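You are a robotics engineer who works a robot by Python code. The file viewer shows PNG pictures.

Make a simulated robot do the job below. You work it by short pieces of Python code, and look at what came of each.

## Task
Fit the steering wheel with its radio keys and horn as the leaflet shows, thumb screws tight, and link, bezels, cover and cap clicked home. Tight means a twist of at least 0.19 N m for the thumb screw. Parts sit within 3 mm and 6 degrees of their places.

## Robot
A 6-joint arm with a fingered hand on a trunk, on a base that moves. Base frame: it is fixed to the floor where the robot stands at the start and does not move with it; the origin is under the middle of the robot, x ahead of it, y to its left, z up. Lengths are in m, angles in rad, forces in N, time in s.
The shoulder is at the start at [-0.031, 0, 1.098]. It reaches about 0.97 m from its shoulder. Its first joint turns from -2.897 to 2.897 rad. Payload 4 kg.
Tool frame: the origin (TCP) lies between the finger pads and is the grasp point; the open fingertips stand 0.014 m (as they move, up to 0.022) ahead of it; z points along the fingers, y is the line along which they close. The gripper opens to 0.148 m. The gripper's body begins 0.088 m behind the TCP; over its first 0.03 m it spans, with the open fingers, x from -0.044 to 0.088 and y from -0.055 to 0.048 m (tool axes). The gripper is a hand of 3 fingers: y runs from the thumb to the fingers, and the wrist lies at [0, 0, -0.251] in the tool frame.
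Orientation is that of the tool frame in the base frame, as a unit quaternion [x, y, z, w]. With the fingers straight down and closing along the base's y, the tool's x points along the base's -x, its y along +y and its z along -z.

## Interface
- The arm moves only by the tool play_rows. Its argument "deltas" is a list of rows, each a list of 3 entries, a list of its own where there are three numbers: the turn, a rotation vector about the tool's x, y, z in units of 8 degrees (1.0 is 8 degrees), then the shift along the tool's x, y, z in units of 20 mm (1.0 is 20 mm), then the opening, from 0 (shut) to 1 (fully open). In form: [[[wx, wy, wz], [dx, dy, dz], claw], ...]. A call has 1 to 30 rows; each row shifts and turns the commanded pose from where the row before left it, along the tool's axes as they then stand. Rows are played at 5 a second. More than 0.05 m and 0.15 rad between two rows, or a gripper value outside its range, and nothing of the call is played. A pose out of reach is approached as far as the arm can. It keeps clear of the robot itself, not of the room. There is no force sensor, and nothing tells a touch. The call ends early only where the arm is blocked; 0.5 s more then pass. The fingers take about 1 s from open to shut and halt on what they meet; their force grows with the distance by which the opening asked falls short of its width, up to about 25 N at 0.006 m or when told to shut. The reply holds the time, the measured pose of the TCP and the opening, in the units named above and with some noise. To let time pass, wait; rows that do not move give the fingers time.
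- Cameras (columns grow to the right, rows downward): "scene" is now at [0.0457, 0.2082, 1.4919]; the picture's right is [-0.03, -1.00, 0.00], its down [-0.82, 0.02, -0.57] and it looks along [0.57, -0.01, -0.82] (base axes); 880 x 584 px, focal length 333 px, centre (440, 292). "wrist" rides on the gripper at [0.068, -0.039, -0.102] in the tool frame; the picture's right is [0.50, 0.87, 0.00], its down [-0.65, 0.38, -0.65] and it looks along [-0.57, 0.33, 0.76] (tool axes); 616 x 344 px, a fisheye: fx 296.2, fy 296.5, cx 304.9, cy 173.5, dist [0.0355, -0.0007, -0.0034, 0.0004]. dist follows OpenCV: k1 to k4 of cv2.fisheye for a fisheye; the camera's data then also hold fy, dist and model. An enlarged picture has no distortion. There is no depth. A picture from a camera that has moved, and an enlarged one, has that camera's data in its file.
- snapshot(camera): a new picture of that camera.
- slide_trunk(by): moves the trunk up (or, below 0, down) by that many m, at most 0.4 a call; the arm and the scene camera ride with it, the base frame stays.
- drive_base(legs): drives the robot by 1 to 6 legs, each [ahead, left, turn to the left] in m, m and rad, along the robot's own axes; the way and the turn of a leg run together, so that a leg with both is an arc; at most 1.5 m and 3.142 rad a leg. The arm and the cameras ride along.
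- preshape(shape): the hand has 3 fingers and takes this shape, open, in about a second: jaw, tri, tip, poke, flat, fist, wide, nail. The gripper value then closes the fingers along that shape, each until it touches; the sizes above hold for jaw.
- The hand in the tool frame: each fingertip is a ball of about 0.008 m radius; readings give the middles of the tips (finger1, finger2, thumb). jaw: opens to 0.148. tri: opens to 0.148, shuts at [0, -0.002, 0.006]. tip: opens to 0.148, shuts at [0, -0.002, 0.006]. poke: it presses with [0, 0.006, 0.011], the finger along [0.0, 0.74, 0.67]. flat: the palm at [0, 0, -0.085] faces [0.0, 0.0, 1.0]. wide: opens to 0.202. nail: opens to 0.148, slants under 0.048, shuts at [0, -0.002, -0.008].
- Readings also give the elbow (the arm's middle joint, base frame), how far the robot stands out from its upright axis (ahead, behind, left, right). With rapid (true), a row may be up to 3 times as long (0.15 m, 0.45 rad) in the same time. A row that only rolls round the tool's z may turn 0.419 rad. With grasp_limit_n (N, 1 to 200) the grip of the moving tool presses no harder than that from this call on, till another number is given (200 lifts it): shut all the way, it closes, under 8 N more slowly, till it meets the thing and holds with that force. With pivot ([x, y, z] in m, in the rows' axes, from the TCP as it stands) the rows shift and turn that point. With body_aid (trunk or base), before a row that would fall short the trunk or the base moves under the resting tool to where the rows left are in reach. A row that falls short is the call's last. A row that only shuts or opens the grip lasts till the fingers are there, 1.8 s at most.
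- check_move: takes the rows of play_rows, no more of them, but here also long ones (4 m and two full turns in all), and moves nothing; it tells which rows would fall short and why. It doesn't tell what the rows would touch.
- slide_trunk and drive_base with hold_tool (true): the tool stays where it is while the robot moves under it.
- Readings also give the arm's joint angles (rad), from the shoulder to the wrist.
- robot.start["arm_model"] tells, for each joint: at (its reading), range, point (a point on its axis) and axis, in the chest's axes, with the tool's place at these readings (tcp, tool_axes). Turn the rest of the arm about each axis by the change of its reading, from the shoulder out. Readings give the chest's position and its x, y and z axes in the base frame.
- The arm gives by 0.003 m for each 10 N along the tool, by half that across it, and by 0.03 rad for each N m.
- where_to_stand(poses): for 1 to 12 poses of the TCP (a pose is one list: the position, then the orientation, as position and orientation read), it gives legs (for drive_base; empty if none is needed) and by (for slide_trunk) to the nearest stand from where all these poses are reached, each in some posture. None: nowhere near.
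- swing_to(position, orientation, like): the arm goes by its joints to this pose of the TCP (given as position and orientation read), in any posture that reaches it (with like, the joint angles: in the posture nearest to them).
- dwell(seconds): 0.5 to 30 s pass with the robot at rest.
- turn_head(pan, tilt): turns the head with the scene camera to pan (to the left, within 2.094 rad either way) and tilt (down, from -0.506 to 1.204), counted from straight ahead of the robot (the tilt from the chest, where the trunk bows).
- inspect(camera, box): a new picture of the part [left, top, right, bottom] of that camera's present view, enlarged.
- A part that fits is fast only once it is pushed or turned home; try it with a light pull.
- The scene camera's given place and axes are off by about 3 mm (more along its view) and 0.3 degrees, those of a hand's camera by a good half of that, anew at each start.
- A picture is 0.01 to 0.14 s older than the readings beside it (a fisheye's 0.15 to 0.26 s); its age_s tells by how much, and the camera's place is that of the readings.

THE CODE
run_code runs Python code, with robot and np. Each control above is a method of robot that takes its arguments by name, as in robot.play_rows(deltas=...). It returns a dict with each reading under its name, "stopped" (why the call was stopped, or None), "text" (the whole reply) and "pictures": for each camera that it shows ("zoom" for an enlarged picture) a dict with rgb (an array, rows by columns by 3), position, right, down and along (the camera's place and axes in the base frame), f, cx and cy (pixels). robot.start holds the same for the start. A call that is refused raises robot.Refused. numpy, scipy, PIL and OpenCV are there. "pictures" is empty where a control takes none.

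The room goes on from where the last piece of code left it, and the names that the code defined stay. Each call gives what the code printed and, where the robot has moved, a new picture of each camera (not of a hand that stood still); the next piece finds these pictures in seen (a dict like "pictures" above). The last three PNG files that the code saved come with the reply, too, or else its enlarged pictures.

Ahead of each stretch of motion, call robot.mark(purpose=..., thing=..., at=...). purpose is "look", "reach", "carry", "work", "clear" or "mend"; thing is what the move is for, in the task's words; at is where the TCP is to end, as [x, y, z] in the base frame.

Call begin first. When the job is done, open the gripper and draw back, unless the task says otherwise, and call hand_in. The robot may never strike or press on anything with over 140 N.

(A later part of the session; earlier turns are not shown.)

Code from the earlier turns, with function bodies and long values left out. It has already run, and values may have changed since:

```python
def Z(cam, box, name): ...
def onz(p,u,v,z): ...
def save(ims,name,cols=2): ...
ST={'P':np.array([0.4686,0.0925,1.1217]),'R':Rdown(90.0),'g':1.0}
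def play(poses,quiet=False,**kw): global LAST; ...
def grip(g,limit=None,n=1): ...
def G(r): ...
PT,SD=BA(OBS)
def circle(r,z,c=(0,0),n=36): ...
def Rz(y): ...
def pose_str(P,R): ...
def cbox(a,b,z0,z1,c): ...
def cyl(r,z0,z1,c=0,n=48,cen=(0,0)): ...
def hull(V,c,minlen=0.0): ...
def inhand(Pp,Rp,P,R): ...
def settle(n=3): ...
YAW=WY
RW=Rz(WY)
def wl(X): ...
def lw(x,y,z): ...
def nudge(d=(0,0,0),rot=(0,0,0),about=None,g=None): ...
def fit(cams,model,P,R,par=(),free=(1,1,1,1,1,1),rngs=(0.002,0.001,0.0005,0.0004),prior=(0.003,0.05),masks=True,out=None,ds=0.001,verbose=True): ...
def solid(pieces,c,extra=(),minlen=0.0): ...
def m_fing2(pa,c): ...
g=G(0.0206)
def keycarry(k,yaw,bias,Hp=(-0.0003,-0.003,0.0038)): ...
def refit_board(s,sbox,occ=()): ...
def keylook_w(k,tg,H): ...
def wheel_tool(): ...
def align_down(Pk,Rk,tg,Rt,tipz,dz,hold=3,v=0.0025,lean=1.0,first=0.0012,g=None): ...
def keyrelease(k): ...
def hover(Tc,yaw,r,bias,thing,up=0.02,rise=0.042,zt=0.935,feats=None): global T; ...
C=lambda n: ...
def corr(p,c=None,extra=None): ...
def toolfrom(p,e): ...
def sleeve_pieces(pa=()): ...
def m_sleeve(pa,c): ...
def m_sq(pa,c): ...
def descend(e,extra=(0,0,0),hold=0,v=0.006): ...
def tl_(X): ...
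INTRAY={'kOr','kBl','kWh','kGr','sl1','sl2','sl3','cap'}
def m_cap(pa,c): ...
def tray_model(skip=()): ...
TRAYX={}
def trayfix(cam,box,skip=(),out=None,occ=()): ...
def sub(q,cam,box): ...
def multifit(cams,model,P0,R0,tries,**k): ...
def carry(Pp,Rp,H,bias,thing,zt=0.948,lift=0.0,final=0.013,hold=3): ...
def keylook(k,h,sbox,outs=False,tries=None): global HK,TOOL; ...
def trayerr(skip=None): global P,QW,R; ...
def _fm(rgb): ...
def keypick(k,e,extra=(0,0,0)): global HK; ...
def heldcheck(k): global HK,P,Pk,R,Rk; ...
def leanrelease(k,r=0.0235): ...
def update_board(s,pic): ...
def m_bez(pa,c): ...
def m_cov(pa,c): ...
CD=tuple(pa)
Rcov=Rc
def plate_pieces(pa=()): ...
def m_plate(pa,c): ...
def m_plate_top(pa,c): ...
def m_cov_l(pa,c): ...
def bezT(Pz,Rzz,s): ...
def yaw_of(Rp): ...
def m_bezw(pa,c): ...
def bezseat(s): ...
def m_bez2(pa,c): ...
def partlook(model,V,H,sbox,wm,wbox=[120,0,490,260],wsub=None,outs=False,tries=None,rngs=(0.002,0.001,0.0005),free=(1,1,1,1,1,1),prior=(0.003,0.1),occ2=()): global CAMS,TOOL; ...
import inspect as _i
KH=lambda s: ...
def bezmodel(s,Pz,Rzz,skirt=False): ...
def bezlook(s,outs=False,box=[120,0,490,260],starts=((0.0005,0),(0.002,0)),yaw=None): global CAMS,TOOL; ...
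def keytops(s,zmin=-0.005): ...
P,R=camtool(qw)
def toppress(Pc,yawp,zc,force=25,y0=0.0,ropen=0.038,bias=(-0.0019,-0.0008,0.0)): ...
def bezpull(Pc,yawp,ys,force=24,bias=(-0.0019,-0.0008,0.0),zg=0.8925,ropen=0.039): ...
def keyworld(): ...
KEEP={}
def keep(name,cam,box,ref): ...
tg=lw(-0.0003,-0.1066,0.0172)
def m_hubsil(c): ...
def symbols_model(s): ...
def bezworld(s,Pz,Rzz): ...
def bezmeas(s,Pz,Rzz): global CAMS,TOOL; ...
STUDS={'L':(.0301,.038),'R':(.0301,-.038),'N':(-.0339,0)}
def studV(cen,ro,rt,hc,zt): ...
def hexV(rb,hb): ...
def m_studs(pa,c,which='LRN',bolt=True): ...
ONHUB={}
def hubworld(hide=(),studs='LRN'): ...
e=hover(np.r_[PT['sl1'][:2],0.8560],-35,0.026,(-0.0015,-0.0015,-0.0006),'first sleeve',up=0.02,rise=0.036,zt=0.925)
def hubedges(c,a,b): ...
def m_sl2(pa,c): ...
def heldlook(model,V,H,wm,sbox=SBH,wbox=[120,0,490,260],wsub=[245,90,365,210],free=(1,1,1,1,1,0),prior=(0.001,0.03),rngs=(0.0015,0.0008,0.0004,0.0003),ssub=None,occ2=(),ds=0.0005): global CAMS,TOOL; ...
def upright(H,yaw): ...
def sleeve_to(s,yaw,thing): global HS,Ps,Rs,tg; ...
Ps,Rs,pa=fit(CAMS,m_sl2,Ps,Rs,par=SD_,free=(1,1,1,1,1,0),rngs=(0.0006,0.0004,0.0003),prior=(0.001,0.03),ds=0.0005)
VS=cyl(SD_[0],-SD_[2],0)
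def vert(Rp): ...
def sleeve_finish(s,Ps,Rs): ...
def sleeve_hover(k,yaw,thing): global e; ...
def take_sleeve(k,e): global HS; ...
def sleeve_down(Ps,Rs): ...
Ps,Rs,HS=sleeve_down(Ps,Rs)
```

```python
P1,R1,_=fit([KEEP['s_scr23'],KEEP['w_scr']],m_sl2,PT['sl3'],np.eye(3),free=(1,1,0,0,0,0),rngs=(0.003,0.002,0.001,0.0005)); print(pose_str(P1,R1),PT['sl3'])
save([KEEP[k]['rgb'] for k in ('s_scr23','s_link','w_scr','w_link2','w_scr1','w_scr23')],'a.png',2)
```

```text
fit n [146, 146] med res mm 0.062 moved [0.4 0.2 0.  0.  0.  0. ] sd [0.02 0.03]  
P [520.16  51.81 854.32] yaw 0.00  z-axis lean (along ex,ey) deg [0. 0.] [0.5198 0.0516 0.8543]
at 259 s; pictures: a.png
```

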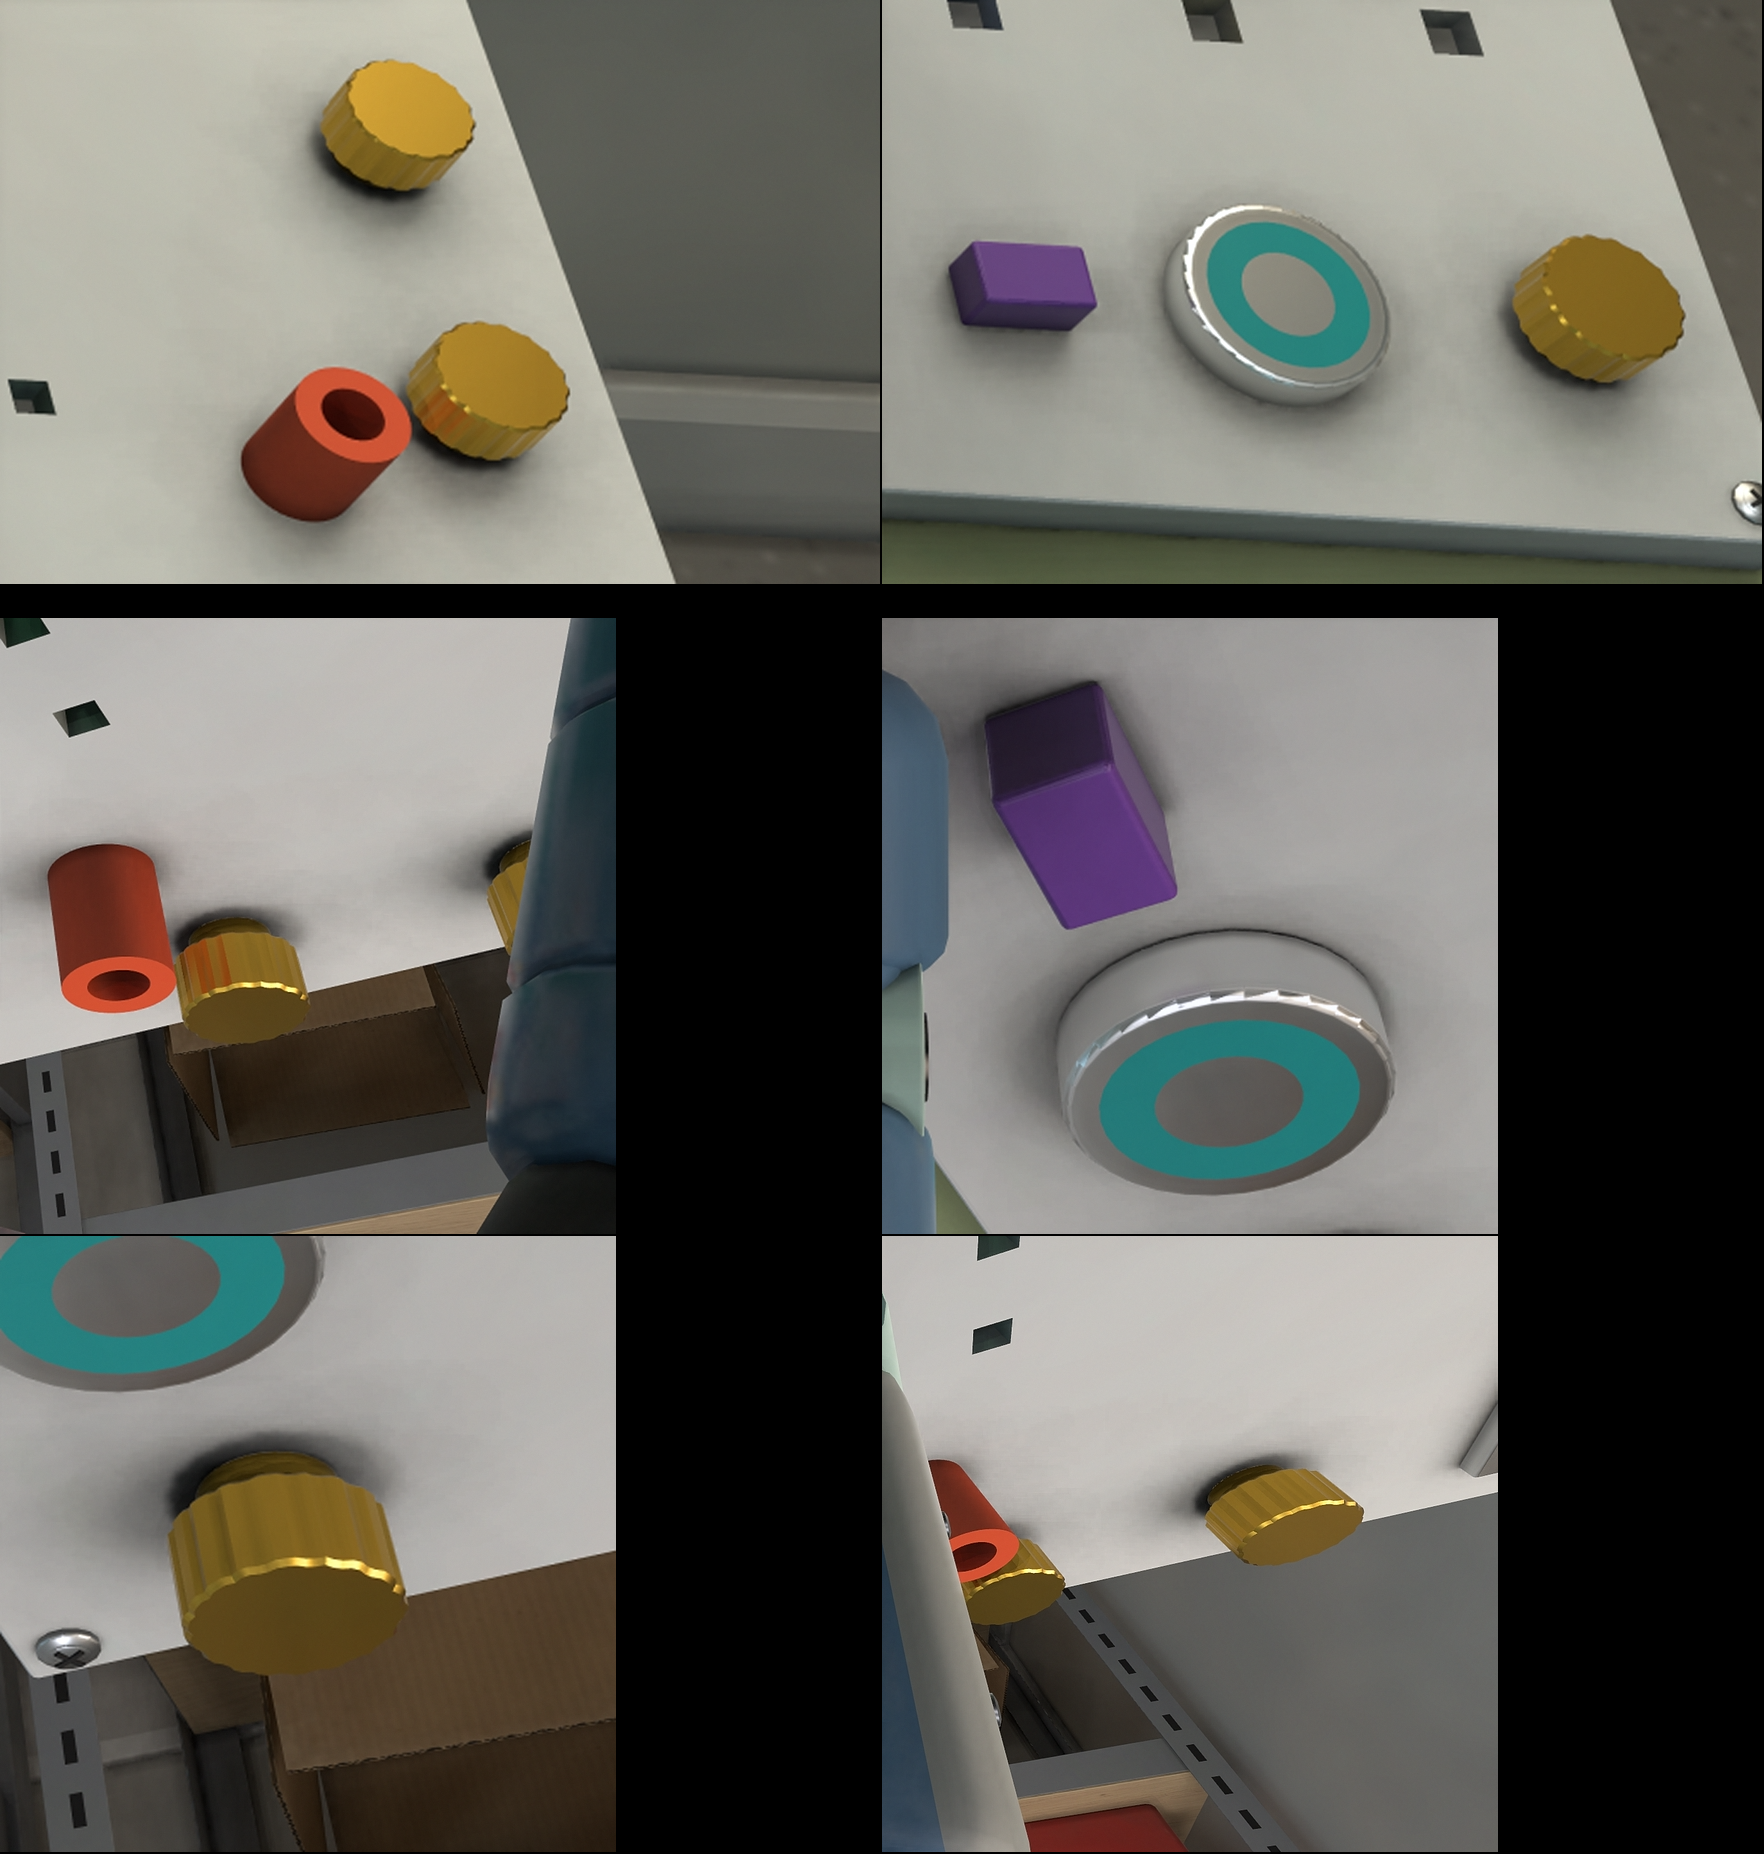

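```python
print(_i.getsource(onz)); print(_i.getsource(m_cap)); print(PT['cap'])
TD=(0.0128,0.012,0.008,0.003)
def screwV(pa=()):
    r,h,rc,hc=pa if len(pa) else TD
    return [cyl(r,-h,0,0.0005),cyl(rc,-h-hc,-h)]
def m_screw(pa,c): return solid(screwV(pa),c)
zt=0.8324+0.015
g={'t1':onz(KEEP['s_link'],(1612-882,293),zt),'t2':onz(KEEP['s_scr23'],(503,374),zt),'t3':onz(KEEP['s_scr23'],(412,108),zt)}
print(g)
P1,_,pa=fit([KEEP['s_link'],KEEP['w_scr1']],m_screw,g['t1'],np.eye(3),par=TD,free=(1,1,1,0,0,0),rngs=(0.002,0.001,0.0006,0.0005),out='a.png',ds=0.0005); print(P1); PT['t1']=P1; TD=tuple(pa)
for k,cs in (('t2',['s_scr23','w_scr']),('t3',['s_scr23','w_scr23'])):
    PT[k],_,_=fit([KEEP[c] for c in cs],m_screw,g[k],np.eye(3),free=(1,1,1,0,0,0),rngs=(0.002,0.001,0.0006,0.0005),ds=0.0005); print(k,PT[k])
KL=(0.010,0.020,0.010)
def m_link(pa,c):
    a,b,h=pa if len(pa) else KL
    return hull(cbox(a,b,-h,0,0.0005),c,0.002)
g=onz(KEEP['s_link'],(1034-882,273),0.8424)
P1,R1,pa=fit([KEEP['s_link'],KEEP['w_link2']],m_link,g,Rz(YAW),par=KL,free=(1,1,1,0,0,1),rngs=(0.002,0.001,0.0006,0.0004),out='b.png',ds=0.0005); print(pose_str(P1,R1)); PT['link']=P1; Rlink=R1; KL=tuple(pa)
CD=(0.018,0.008,0.0135,0.0075)
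def m_cap(pa,c):
    r,h,r1,r2=pa if len(pa) else CD
    return hull(cyl(r,-h,0,0.001),c)+circle(r1,0,n=48)+circle(r2,0,n=32)
g=onz(KEEP['s_link'],(1288-882,294),0.8404)
P1,R1,pa=fit([KEEP['s_link'],KEEP['w_link2']],m_cap,g,np.eye(3),par=CD,free=(1,1,1,0,0,0),rngs=(0.002,0.001,0.0006,0.0004),out='c.png',ds=0.0005); print(pose_str(P1,R1)); PT['cap']=P1; CD=tuple(pa)
```

```text
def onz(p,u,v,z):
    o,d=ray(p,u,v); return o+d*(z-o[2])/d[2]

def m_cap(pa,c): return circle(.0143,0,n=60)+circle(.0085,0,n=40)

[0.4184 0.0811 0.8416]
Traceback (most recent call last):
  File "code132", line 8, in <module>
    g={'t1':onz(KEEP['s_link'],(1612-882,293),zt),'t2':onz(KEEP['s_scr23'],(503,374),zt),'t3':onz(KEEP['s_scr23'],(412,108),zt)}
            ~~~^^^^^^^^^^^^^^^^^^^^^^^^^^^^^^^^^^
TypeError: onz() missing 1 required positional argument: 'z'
at 259 s; pictures: none, as the robot has not moved
```

```python
g={'t1':onz(KEEP['s_link'],1612-882,293,zt),'t2':onz(KEEP['s_scr23'],503,374,zt),'t3':onz(KEEP['s_scr23'],412,108,zt)}
print(g)
P1,_,pa=fit([KEEP['s_link'],KEEP['w_scr1']],m_screw,g['t1'],np.eye(3),par=TD,free=(1,1,1,0,0,0),rngs=(0.002,0.001,0.0006,0.0005),out='a.png',ds=0.0005); print(P1); PT['t1']=P1; TD=tuple(pa)
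for k,cs in (('t2',['s_scr23','w_scr']),('t3',['s_scr23','w_scr23'])):
    PT[k],_,_=fit([KEEP[c] for c in cs],m_screw,g[k],np.eye(3),free=(1,1,1,0,0,0),rngs=(0.002,0.001,0.0006,0.0005),ds=0.0005); print(k,PT[k])
KL=(0.010,0.020,0.010)
def m_link(pa,c):
    a,b,h=pa if len(pa) else KL
    return hull(cbox(a,b,-h,0,0.0005),c,0.002)
g=onz(KEEP['s_link'],1034-882,273,0.8424)
P1,R1,pa=fit([KEEP['s_link'],KEEP['w_link2']],m_link,g,Rz(YAW),par=KL,free=(1,1,1,0,0,1),rngs=(0.002,0.001,0.0006,0.0004),out='b.png',ds=0.0005); print(pose_str(P1,R1)); PT['link']=P1; Rlink=R1; KL=tuple(pa)
CD=(0.018,0.009,0.0143,0.0085)
def m_cap(pa,c):
    r,h,r1,r2=pa if len(pa) else CD
    return hull(cyl(r,-h,0,0.001),c)+circle(r1,0,n=48)+circle(r2,0,n=32)
P1,R1,pa=fit([KEEP['s_link'],KEEP['w_link2']],m_cap,PT['cap'],np.eye(3),par=CD,free=(1,1,1,0,0,0),rngs=(0.002,0.001,0.0006,0.0004),out='c.png',ds=0.0005); print(pose_str(P1,R1)); PT['cap']=P1; CD=tuple(pa)
```

```text
{'t1': array([0.4148, 0.0267, 0.8474]), 't2': array([0.5322, 0.016 , 0.8474]), 't3': array([0.592 , 0.0109, 0.8474])}
   fit n [251, 224] med res mm 0.092 moved [-1.   0.5  0.7  0.   0.   0. ] sd [0.02 0.05 0.06 0.02 0.08 0.11 0.13] par [11.84 10.91  8.12  4.56]
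[0.4138 0.0272 0.8481]
   fit n [247, 219] med res mm 0.093 moved [-1.   1.   0.9  0.   0.   0. ] sd [0.02 0.04 0.04]  
t2 [0.5312 0.017  0.8483]
   fit n [247, 222] med res mm 0.100 moved [-0.7  0.9  0.8  0.   0.   0. ] sd [0.05 0.07 0.06]  
t3 [0.5913 0.0118 0.8482]
   fit n [162, 141] med res mm 0.038 moved [-0.9  0.8  1.8  0.   0.  -1.5] sd [0.02 0.04 0.07 3.17 0.05 0.07 0.12] par [11.72 19.77 11.74]
P [422.44 126.96 844.25] yaw -4.99  z-axis lean (along ex,ey) deg [0. 0.]
   fit n [537, 548] med res mm 0.062 moved [-0.  -0.1 -0.3  0.   0.   0. ] sd [0.01 0.03 0.03 0.02 0.05 0.02 0.02] par [17.96  9.74 13.94  8.05]
P [418.44  81.   841.26] yaw 0.00  z-axis lean (along ex,ey) deg [0. 0.]
at 259 s; pictures: a.png, b.png, c.png
```

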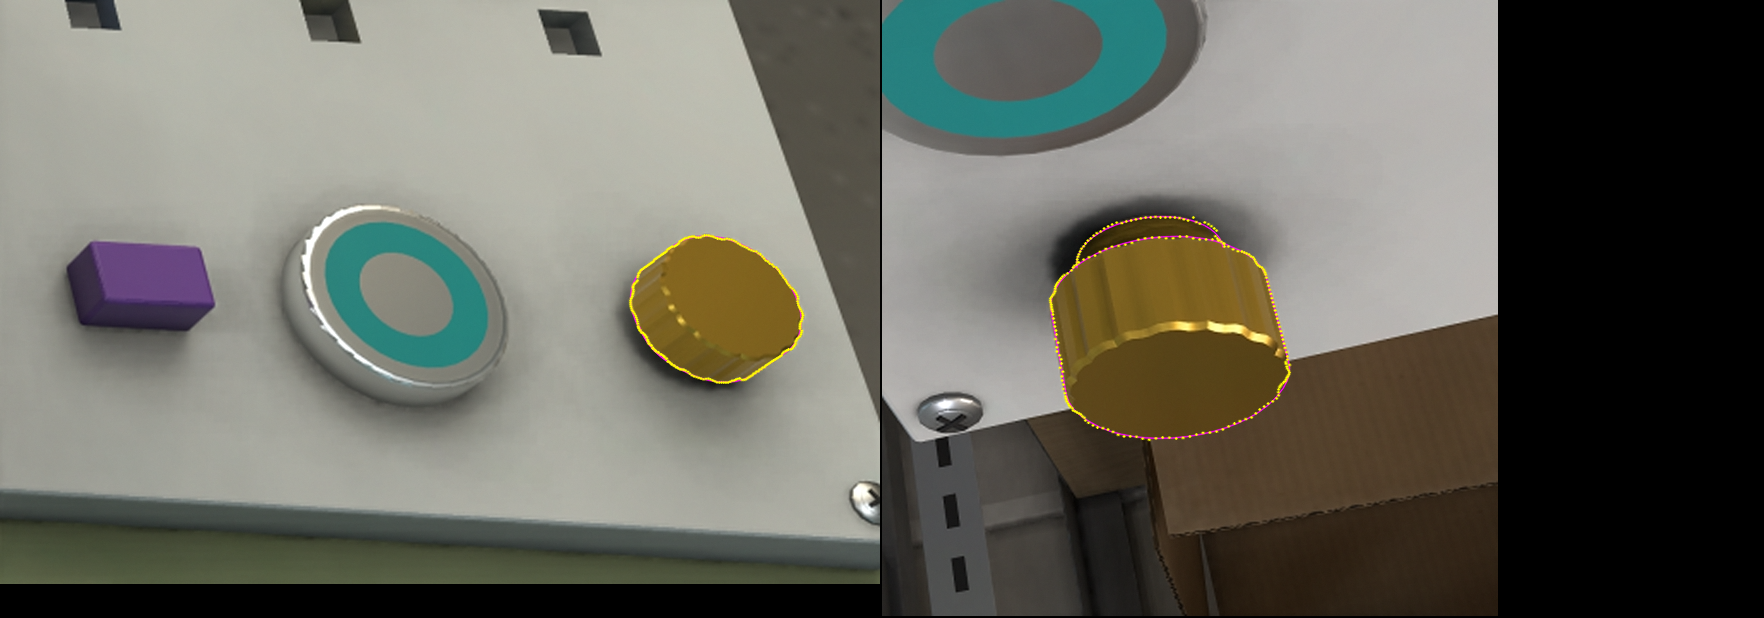

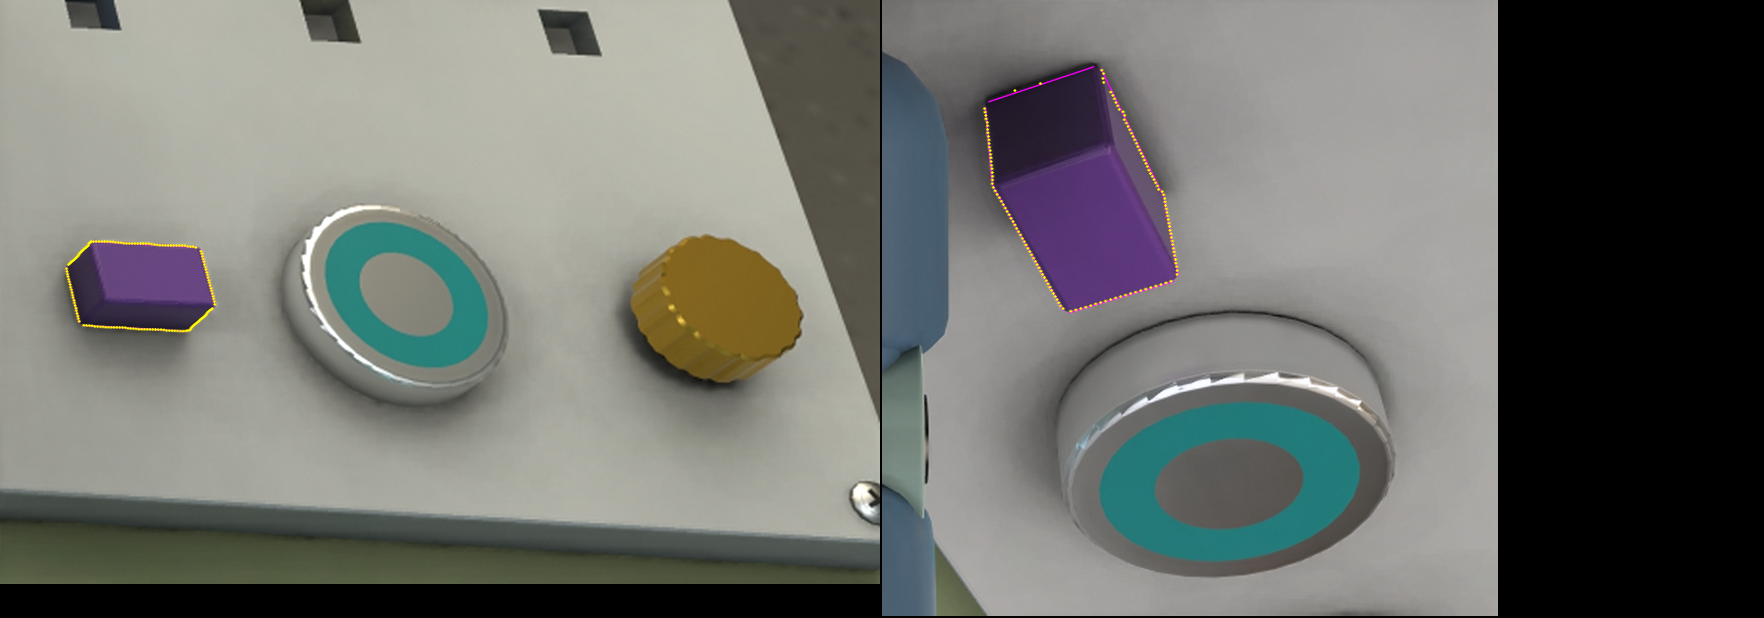

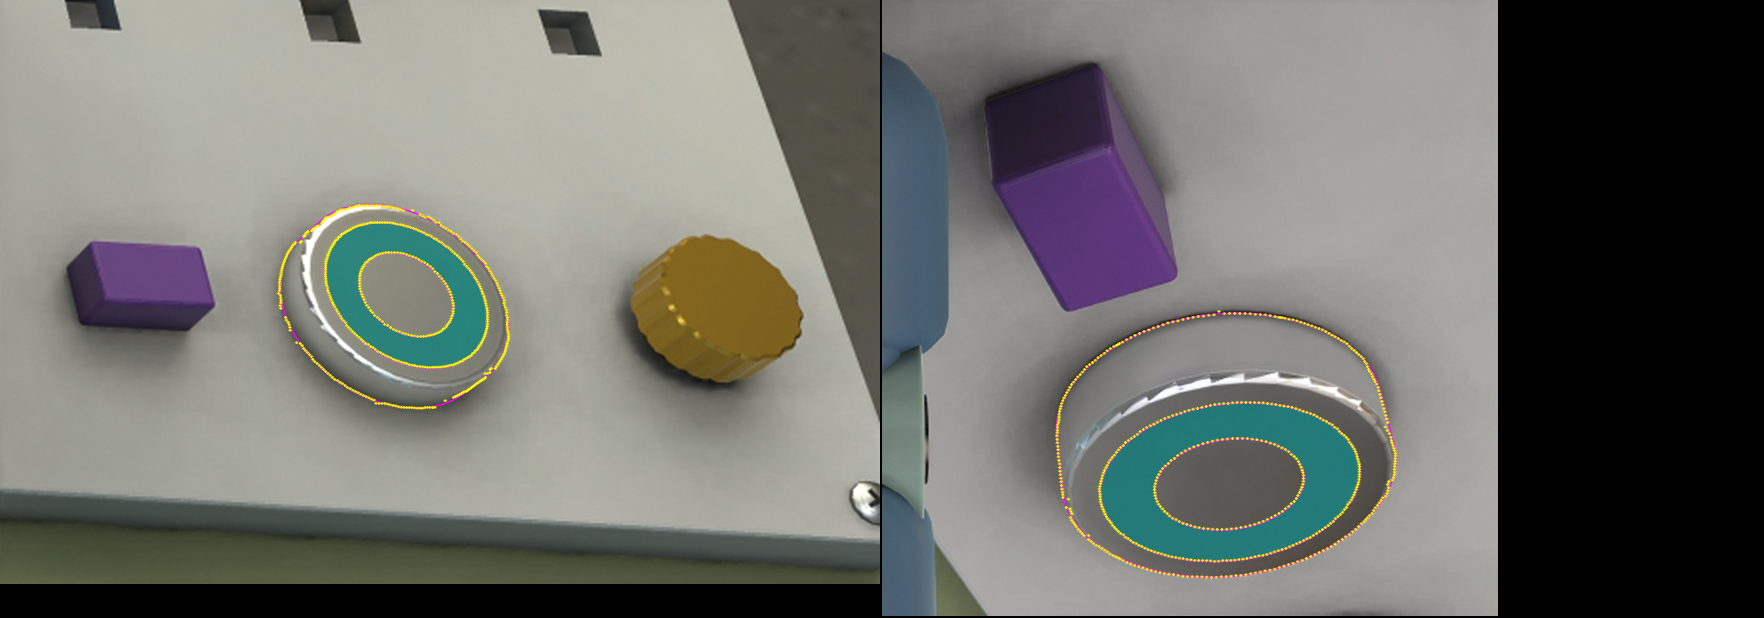

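```python
TRAYX['cap']=(PT['cap'],lambda pa,c:circle(CD[2],0,n=48)+circle(CD[3],0,n=32)); TRAYX['link']=(PT['link'],m_link)
for k in ('t1','t2','t3'): TRAYX[k]=(PT[k],lambda pa,c:hull(screwV()[0],c))
PT['sl3']=np.array([0.52016,0.05181,0.85434])
def sleeve_release(s):
    robot.mark(purpose='clear',thing='sleeve',at=(ST['P']+[0,0,0.035]).tolist())
    grip(G(0.024),limit=25); ONHUB['sl'+s]=(lw(*STUDS[s],0.022),np.eye(3),VS,None)
sleeve_release('N')
sleeve_hover('sl3',-75,'third sleeve')
KEEP['w_t23']=sub(QW,'wrist',[300,100,460,260]); KEEP['w_pl']=QW
Z('scene',[400,255,480,315],'a')
```

```text
t 260.4 cmd [0.5678 0.4775 0.8958] yaw -95.0 | meas-cmd mm [-0.7 -0.6 -0.4] mrad [ 2. -5.  1.] w 0.0321 g 0.216
   tips [[0.0206, 0.0113, 0.0056], [-0.0206, 0.0123, 0.0064], [0.0004, -0.0243, 0.0064]] q [-0.396, 0.518, 0.0, 1.717, -0.096, 0.768, 2.119]
t 264.3 cmd [0.5221 0.0533 0.8759] yaw -75.0 | meas-cmd mm [ 0.   0.8 -0.2] mrad [-4.  1. -1.] w 0.0321 g 0.216
   tips [[0.0206, 0.0113, 0.0056], [-0.0206, 0.0123, 0.0064], [0.0004, -0.0243, 0.0064]] q [0.483, 0.503, 0.0, 1.838, 0.112, 0.665, 0.744]
Traceback (most recent call last):
  File "code40", line 9, in fit
    cl=R.T@(q['position']-P); X,Tn=samples(model(pa,cl),ds); J=[]
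                                           ~~~~~^^^^^^^
  File "code31", line 26, in <lambda>
    def shift_model(model,o): return lambda pa,c:[(np.array(a)-o,np.array(b)-o) for a,b in model(pa,c+o)]
                                                                                           ~~~~~^^^^^^^^
  File "code63", line 15, in f
    o=tl_(X); S+=[(np.array(a)+o,np.array(b)+o) for a,b in m((),c-o)]
                                                           ~^^^^^^^^
  File "code82", line 3, in m_cov_l
    def m_cov_l(pa,c): return [(a,a+(b-a)*.4) for a,b in chop(hull(cbox(CD[0],CD[1],-CD[2],0,CD[3]),c,0.006),0.003)]+circle(CD[4],0,n=18)
                                                                                                                            ~~^^^
IndexError: tuple index out of range
at 264 s; pictures: scene, wrist, 579_zoom.png
```

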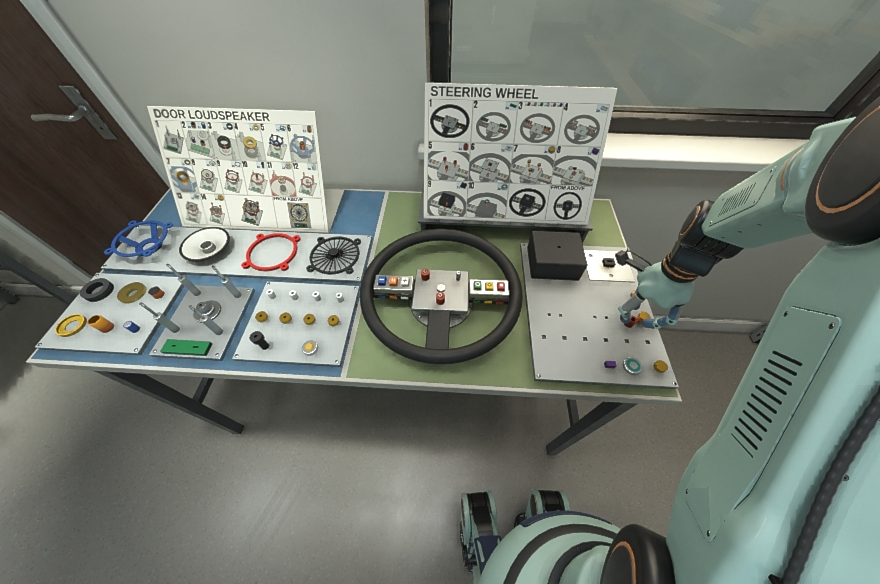

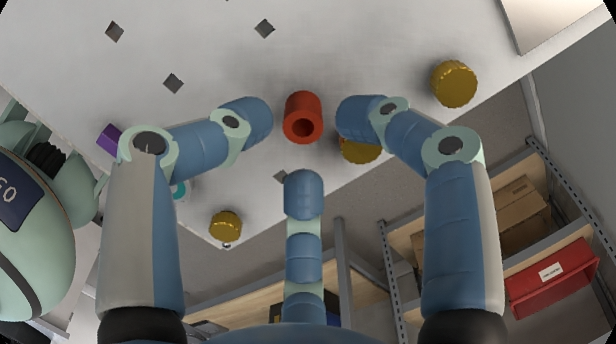

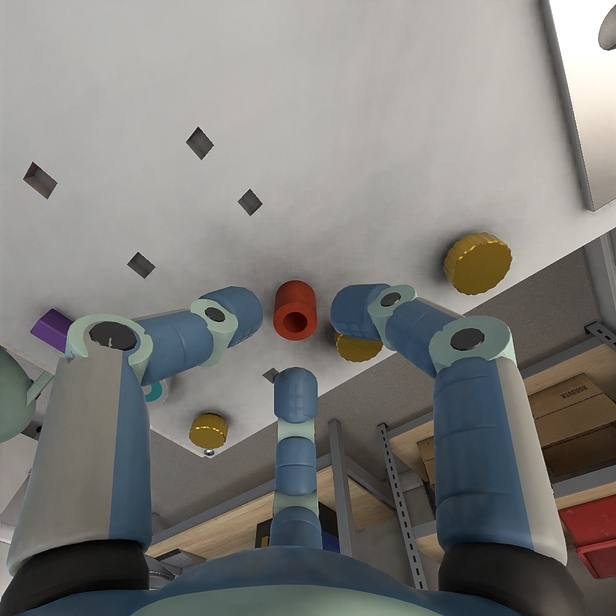

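```python
KP=CD
def m_cap(pa,c):
    r,h,r1,r2=pa if len(pa) else KP
    return hull(cyl(r,-h,0,0.001),c)+circle(r1,0,n=48)+circle(r2,0,n=32)
TRAYX['cap']=(PT['cap'],lambda pa,c:circle(KP[2],0,n=48)+circle(KP[3],0,n=32))
CD=(0.1077,0.1193,0.0617,0.003,0.004)
qc=trayfix('scene',[520,222,650,300],skip=('cov',)); KEEP['s_cov']=qc
P1,R1,pa=fit([qc,KEEP['w_bez']],m_cov,PT['cov'],Rcov,par=CD,free=(1,1,0,0,0,1),rngs=(0.002,0.001,0.0005),out='b.png'); print(pose_str(P1,R1))
e=trayerr()
P1,R1,_=fit([sub(QW,'wrist',[245,60,365,180])],m_sl2,PT['sl3'],np.eye(3),free=(1,1,0,0,0,0),rngs=(0.003,0.002,0.001,0.0005,0.0004),out='c.png'); print(pose_str(P1,R1),((P1-PT['sl3'])*1e3).round(2))
e=e-RW.T@(P1-PT['sl3']); PT['sl3']=P1
Z('scene',[400,255,480,315],'a')
```

```text
   fit n [416] med res mm 0.050 moved [ 0.3  0.1 -0.2  0.1  0.2  0.8] sd [0.26 0.28 0.32 0.34 0.32 0.36]  
   fit n [558, 144] med res mm 0.033 moved [ 0.3 -0.3  0.   0.   0.  -0.5] sd [0.07 0.05 0.4  0.18 0.1  0.16 0.16 0.07] par [108.48 119.58  61.99   2.75   4.1 ]
P [702.04 184.9  894.02] yaw -4.98  z-axis lean (along ex,ey) deg [0. 0.]
   fit n [728] med res mm 0.131 moved [ 0.2  0.5 -0.4  0.1 -0.3  1.6] sd [0.07 0.1  0.04 0.64 0.4  0.27]  
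   tool [520.3   51.67 876.2 ] yaw -75.03 tilt mrad [-2.8  1.1] minus cmd mm [-1.76 -1.64  0.3 ] mrad [-2.8  1.1 -0.5]
err [ 0.15 -0.13 20.2 ]
   fit n [144] med res mm 0.021 moved [0.1 0.1 0.  0.  0.  0. ] sd [0.03 0.03]  
P [520.28  51.94 854.34] yaw 0.00  z-axis lean (along ex,ey) deg [0. 0.] [0.12 0.13 0.  ]
at 264 s; pictures: b.png, c.png, a.png
```

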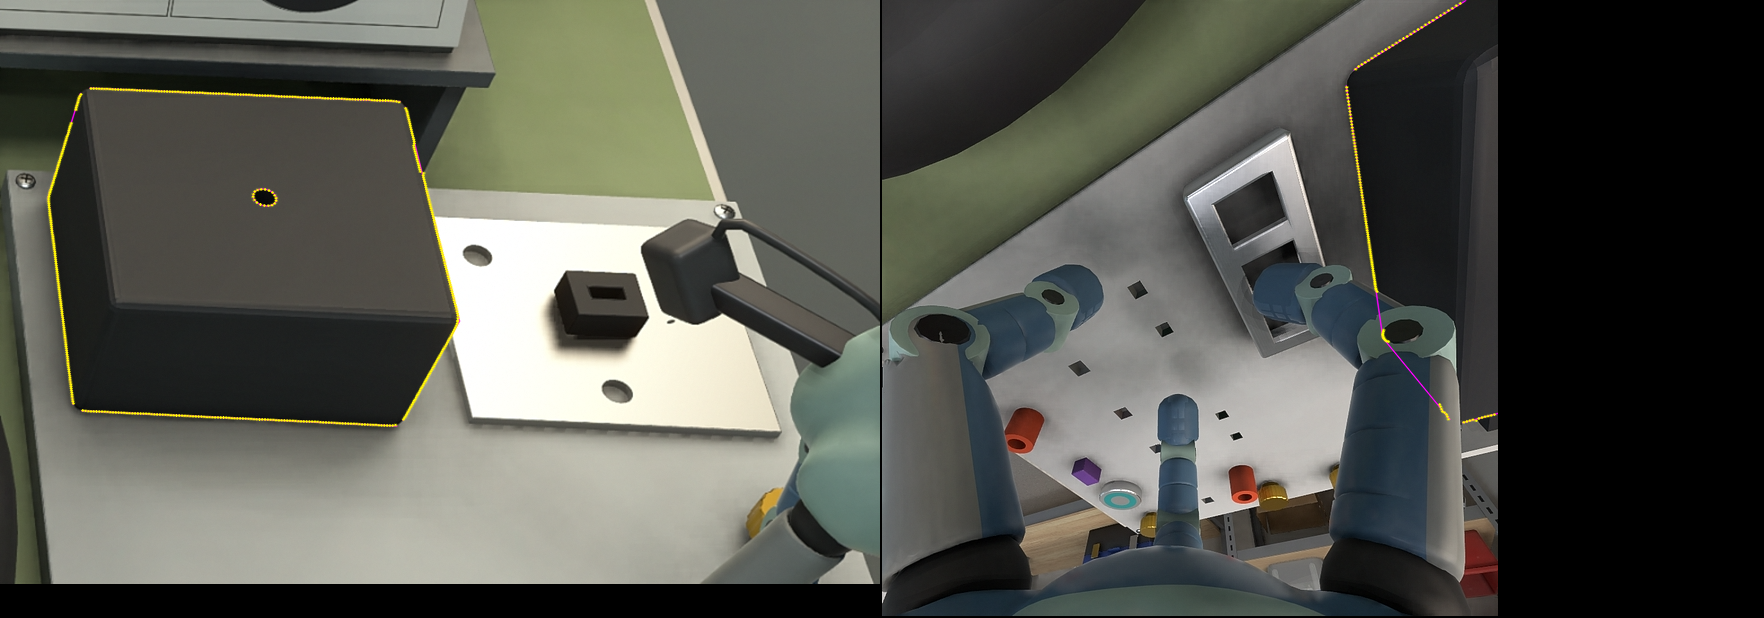

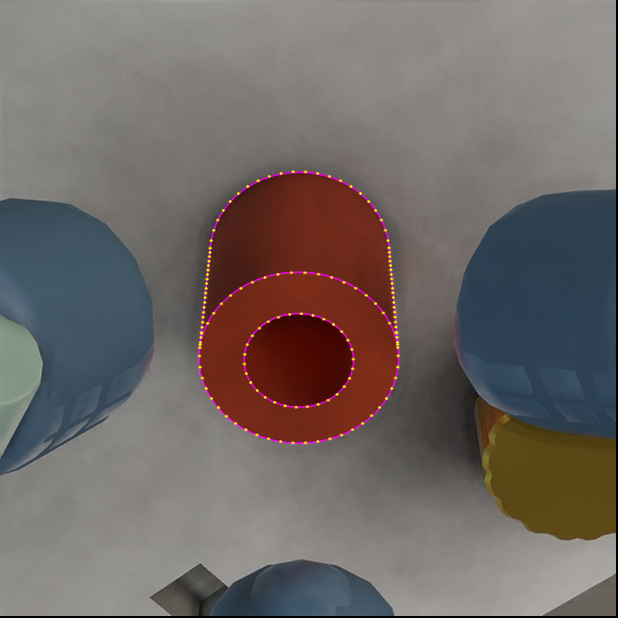

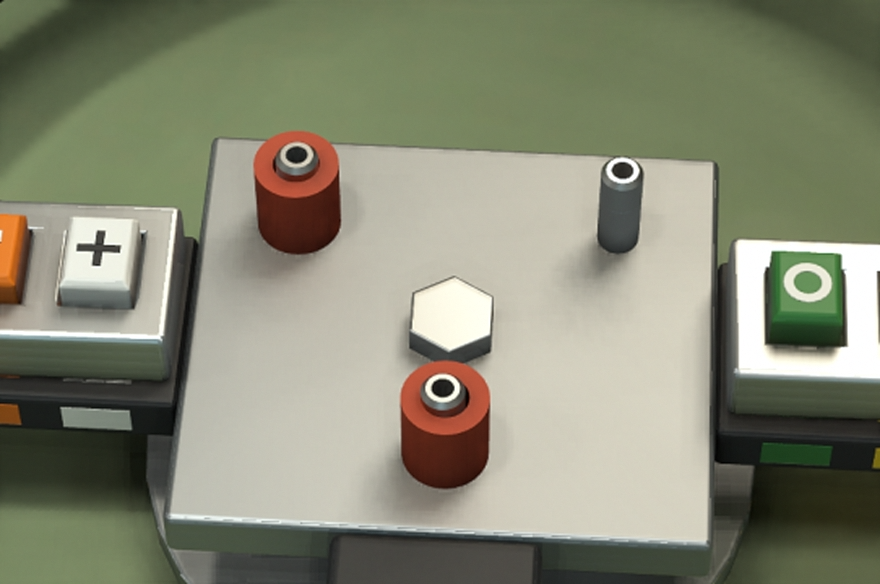

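```python
CD=(0.1083,0.1196,0.0618,0.00275,0.0041); PT['cov']=np.array([0.70195,0.1850,0.89402]); TRAYX['cov']=(PT['cov'],m_cov_l)
take_sleeve('sl3',e)
sleeve_to('R',-95,'third sleeve')
```

```text
t 267.2 cmd [0.522  0.0536 0.8557] yaw -75.0 | meas-cmd mm [-0.6 -1.2  0.3] mrad [-4.  1. -1.] w 0.0157 g 0
   tips [[0.0134, 0.0085, 0.005], [-0.0143, 0.0075, 0.0058], [-0.0004, -0.0146, 0.0063]] q [0.48, 0.541, 0.0, 1.84, 0.117, 0.623, 0.738]
t 267.7 cmd [0.522  0.0536 0.8557] yaw -75.0 | meas-cmd mm [-0.6 -1.2  0.3] mrad [-4.  1. -1.] w 0.0163 g 0
   tips [[0.0134, 0.0085, 0.005], [-0.0143, 0.0075, 0.0058], [-0.0004, -0.0146, 0.0063]] q [0.48, 0.541, 0.0, 1.84, 0.117, 0.623, 0.738]
   fit n [479] med res mm 0.083 moved [ 0.9  0.6 -0.4  0.7 -0.3  0.3] sd [0.07 0.1  0.06 0.64 0.47 0.28]  
   tool [520.61  51.5  856.24] yaw -75.02 tilt mrad [-3.5 -1.3] minus cmd mm [-1.43 -2.07  0.54] mrad [-3.5 -1.3 -0.3]
err [ 0.47 -0.27  0.24]
   fit n [226] med res mm 0.053 moved [-1.3 -0.6  0.   0.   0.   0. ] sd [0.03 0.03]  
P [519.32  50.89 854.64] yaw 0.00  z-axis lean (along ex,ey) deg [0. 0.]
in hand [-1.4   0.25  1.6 ]
t 272.0 cmd [0.6293 0.4342 0.9266] yaw -95.0 | meas-cmd mm [-0.2 -0.9  0. ] mrad [-0. -2.  1.] w 0.0162 g 0.0
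   tips [[0.0122, 0.0071, 0.005], [-0.0146, 0.0083, 0.0049], [-0.0004, -0.0146, 0.0063]] q [-0.281, 0.56, 0.0, 1.515, -0.056, 0.918, 1.969]
   fit n [425] med res mm 0.104 moved [-0.4  1.3 -0.  -1.2 -2.7  0.7] sd [0.07 0.11 0.06 0.51 0.38 0.4 ]  
   tool [628.07 432.28 927.09] yaw -94.97 tilt mrad [-1.3  1.5] minus cmd mm [-1.25 -1.88  0.5 ] mrad [2.4 1.5 0.6]
   fit n [537] med res mm 0.065 moved [-0.1  0.5  0.1  0.1 -0.3 -0.1] sd [0.23 0.28 0.22 0.34 0.36 0.29]  
   fit n [212, 222] med res mm 0.049 moved [  0.1   0.3   0.5 -23.4  -7.6   0. ] sd [0.02 0.02 0.03 2.57 2.75]  
   part P [626.74 432.48 925.95] yaw -19.95  z-axis lean (along ex,ey) deg [-0.45  1.17] wheel frame [ 30.99 -38.47  52.66] in hand [-1.34 -0.09  1.14]
bottom off [ 1.06 -0.92  5.27]
at 272 s; pictures: scene, wrist, a.png, b.png, c.png
```

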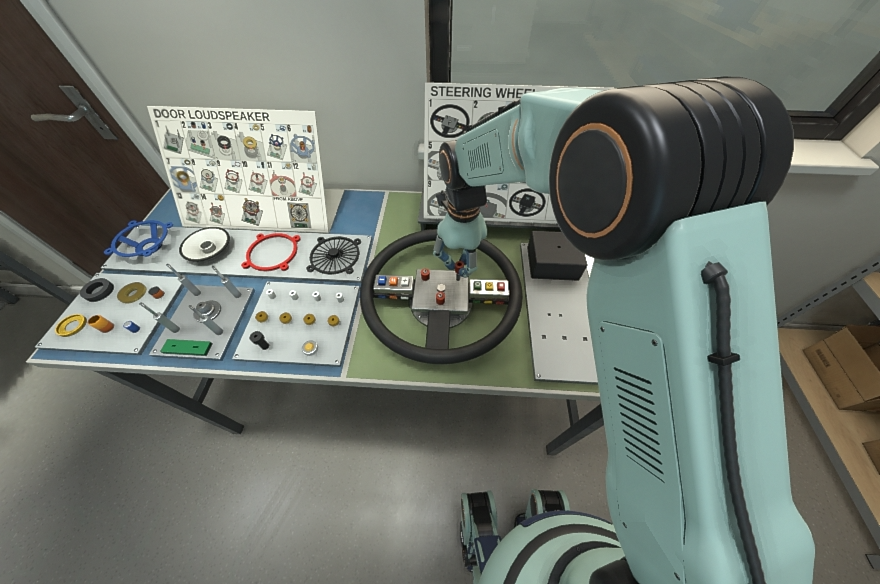

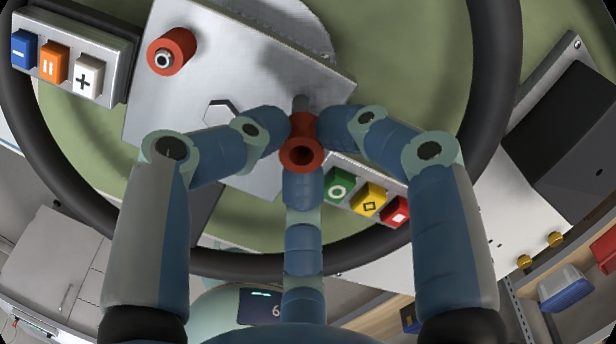

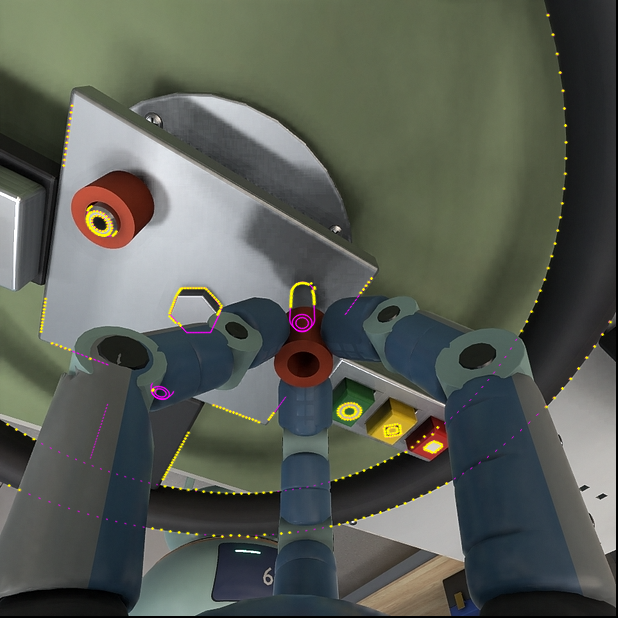

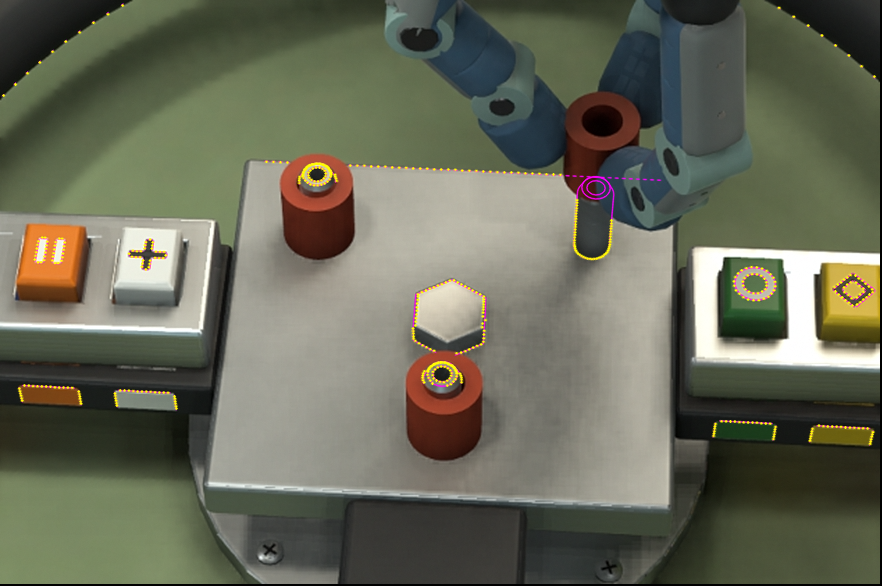

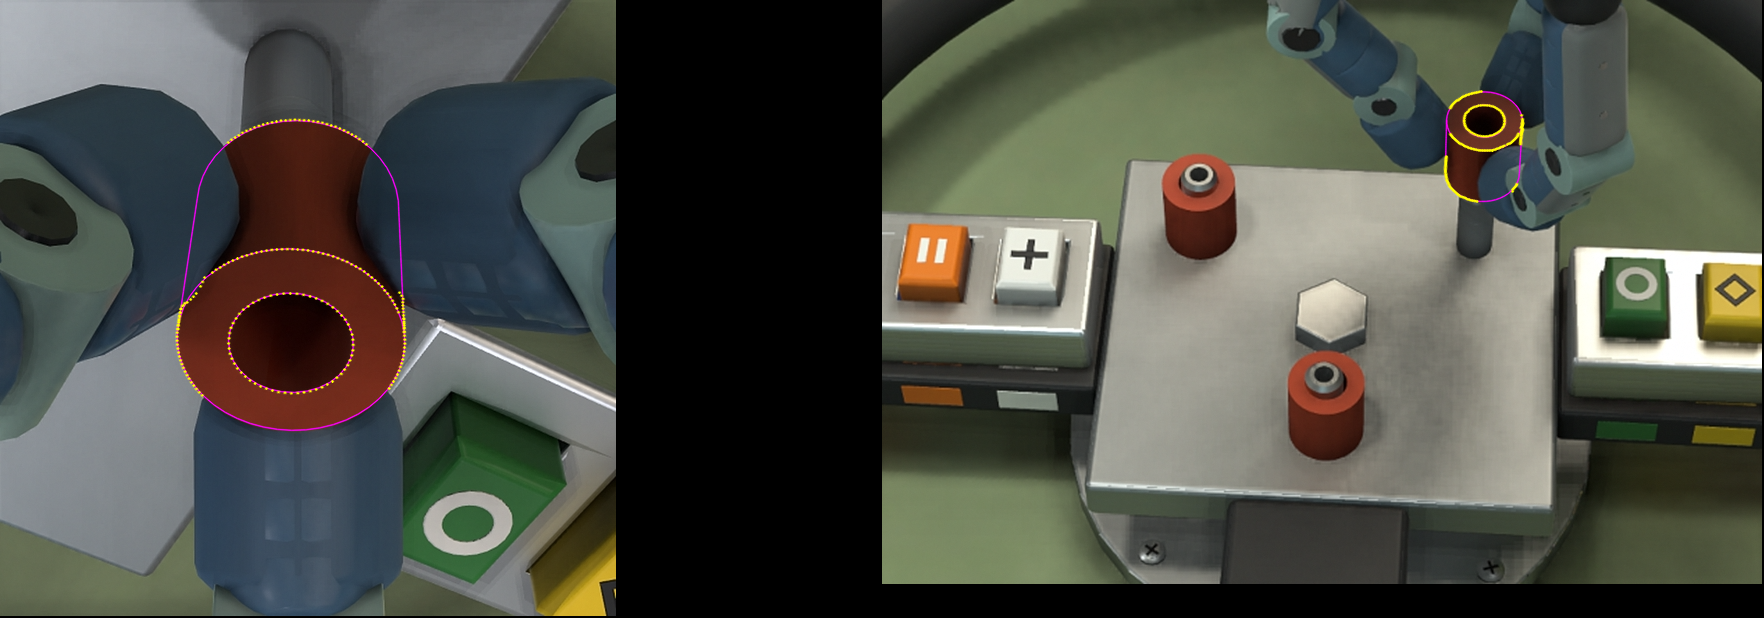

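```python
Ps,Rs,HS=sleeve_down(Ps,Rs)
print([ (k,globals().get(k)) for k in ('LD','PD','PH')])
save([KEEP['s_sock']['rgb']],'a.png',1)
```

```text
t 274.7 cmd [0.6284 0.4349 0.8961] yaw -95.0 | meas-cmd mm [-0.2 -1.  -0.3] mrad [-1. -3.  1.] w 0.0166 g 0.0
   tips [[0.0122, 0.0071, 0.005], [-0.0146, 0.0083, 0.0049], [-0.0004, -0.0146, 0.0063]] q [-0.278, 0.604, 0.0, 1.536, -0.047, 0.85, 1.962]
   fit n [327] med res mm 0.101 moved [ 0.2  0.3 -0.4 -2.1 -2.  -0.6] sd [0.06 0.11 0.07 0.49 0.45 0.45]  
   tool [627.12 433.2  896.18] yaw -94.97 tilt mrad [8.1 1. ] minus cmd mm [-1.29 -1.73  0.03] mrad [ 1.3 -2.   0.5]
   fit n [472] med res mm 0.068 moved [ 0.   0.4  0.1  0.2 -0.2 -0.1] sd [0.24 0.29 0.22 0.34 0.36 0.3 ]  
   fit n [200, 196] med res mm 0.044 moved [-0.  -0.   0.1  5.2  0.8  0. ] sd [0.02 0.02 0.03 2.67 2.68]  
   part P [625.76 433.38 895.16] yaw -19.96  z-axis lean (along ex,ey) deg [-0.36  0.34] wheel frame [ 29.94 -37.66  21.86] in hand [-1.36 -0.06  1.02]
[('LD', (np.float64(0.09842772965760765), np.float64(0.11038500116889938), np.float64(0.00014978696660434122), np.float64(0.00532359322715929), np.float64(0.015534911888727543), np.float64(0.02571463478642307), np.float64(0.012268344189294103), np.float64(5.765816419176567e-07), np.float64(0.012685726743799702))), ('PD', None), ('PH', [(0.03, 0.038), (0.03, -0.038), (-0.034, 0)])]
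at 275 s; pictures: scene, wrist, b.png, c.png, a.png
```

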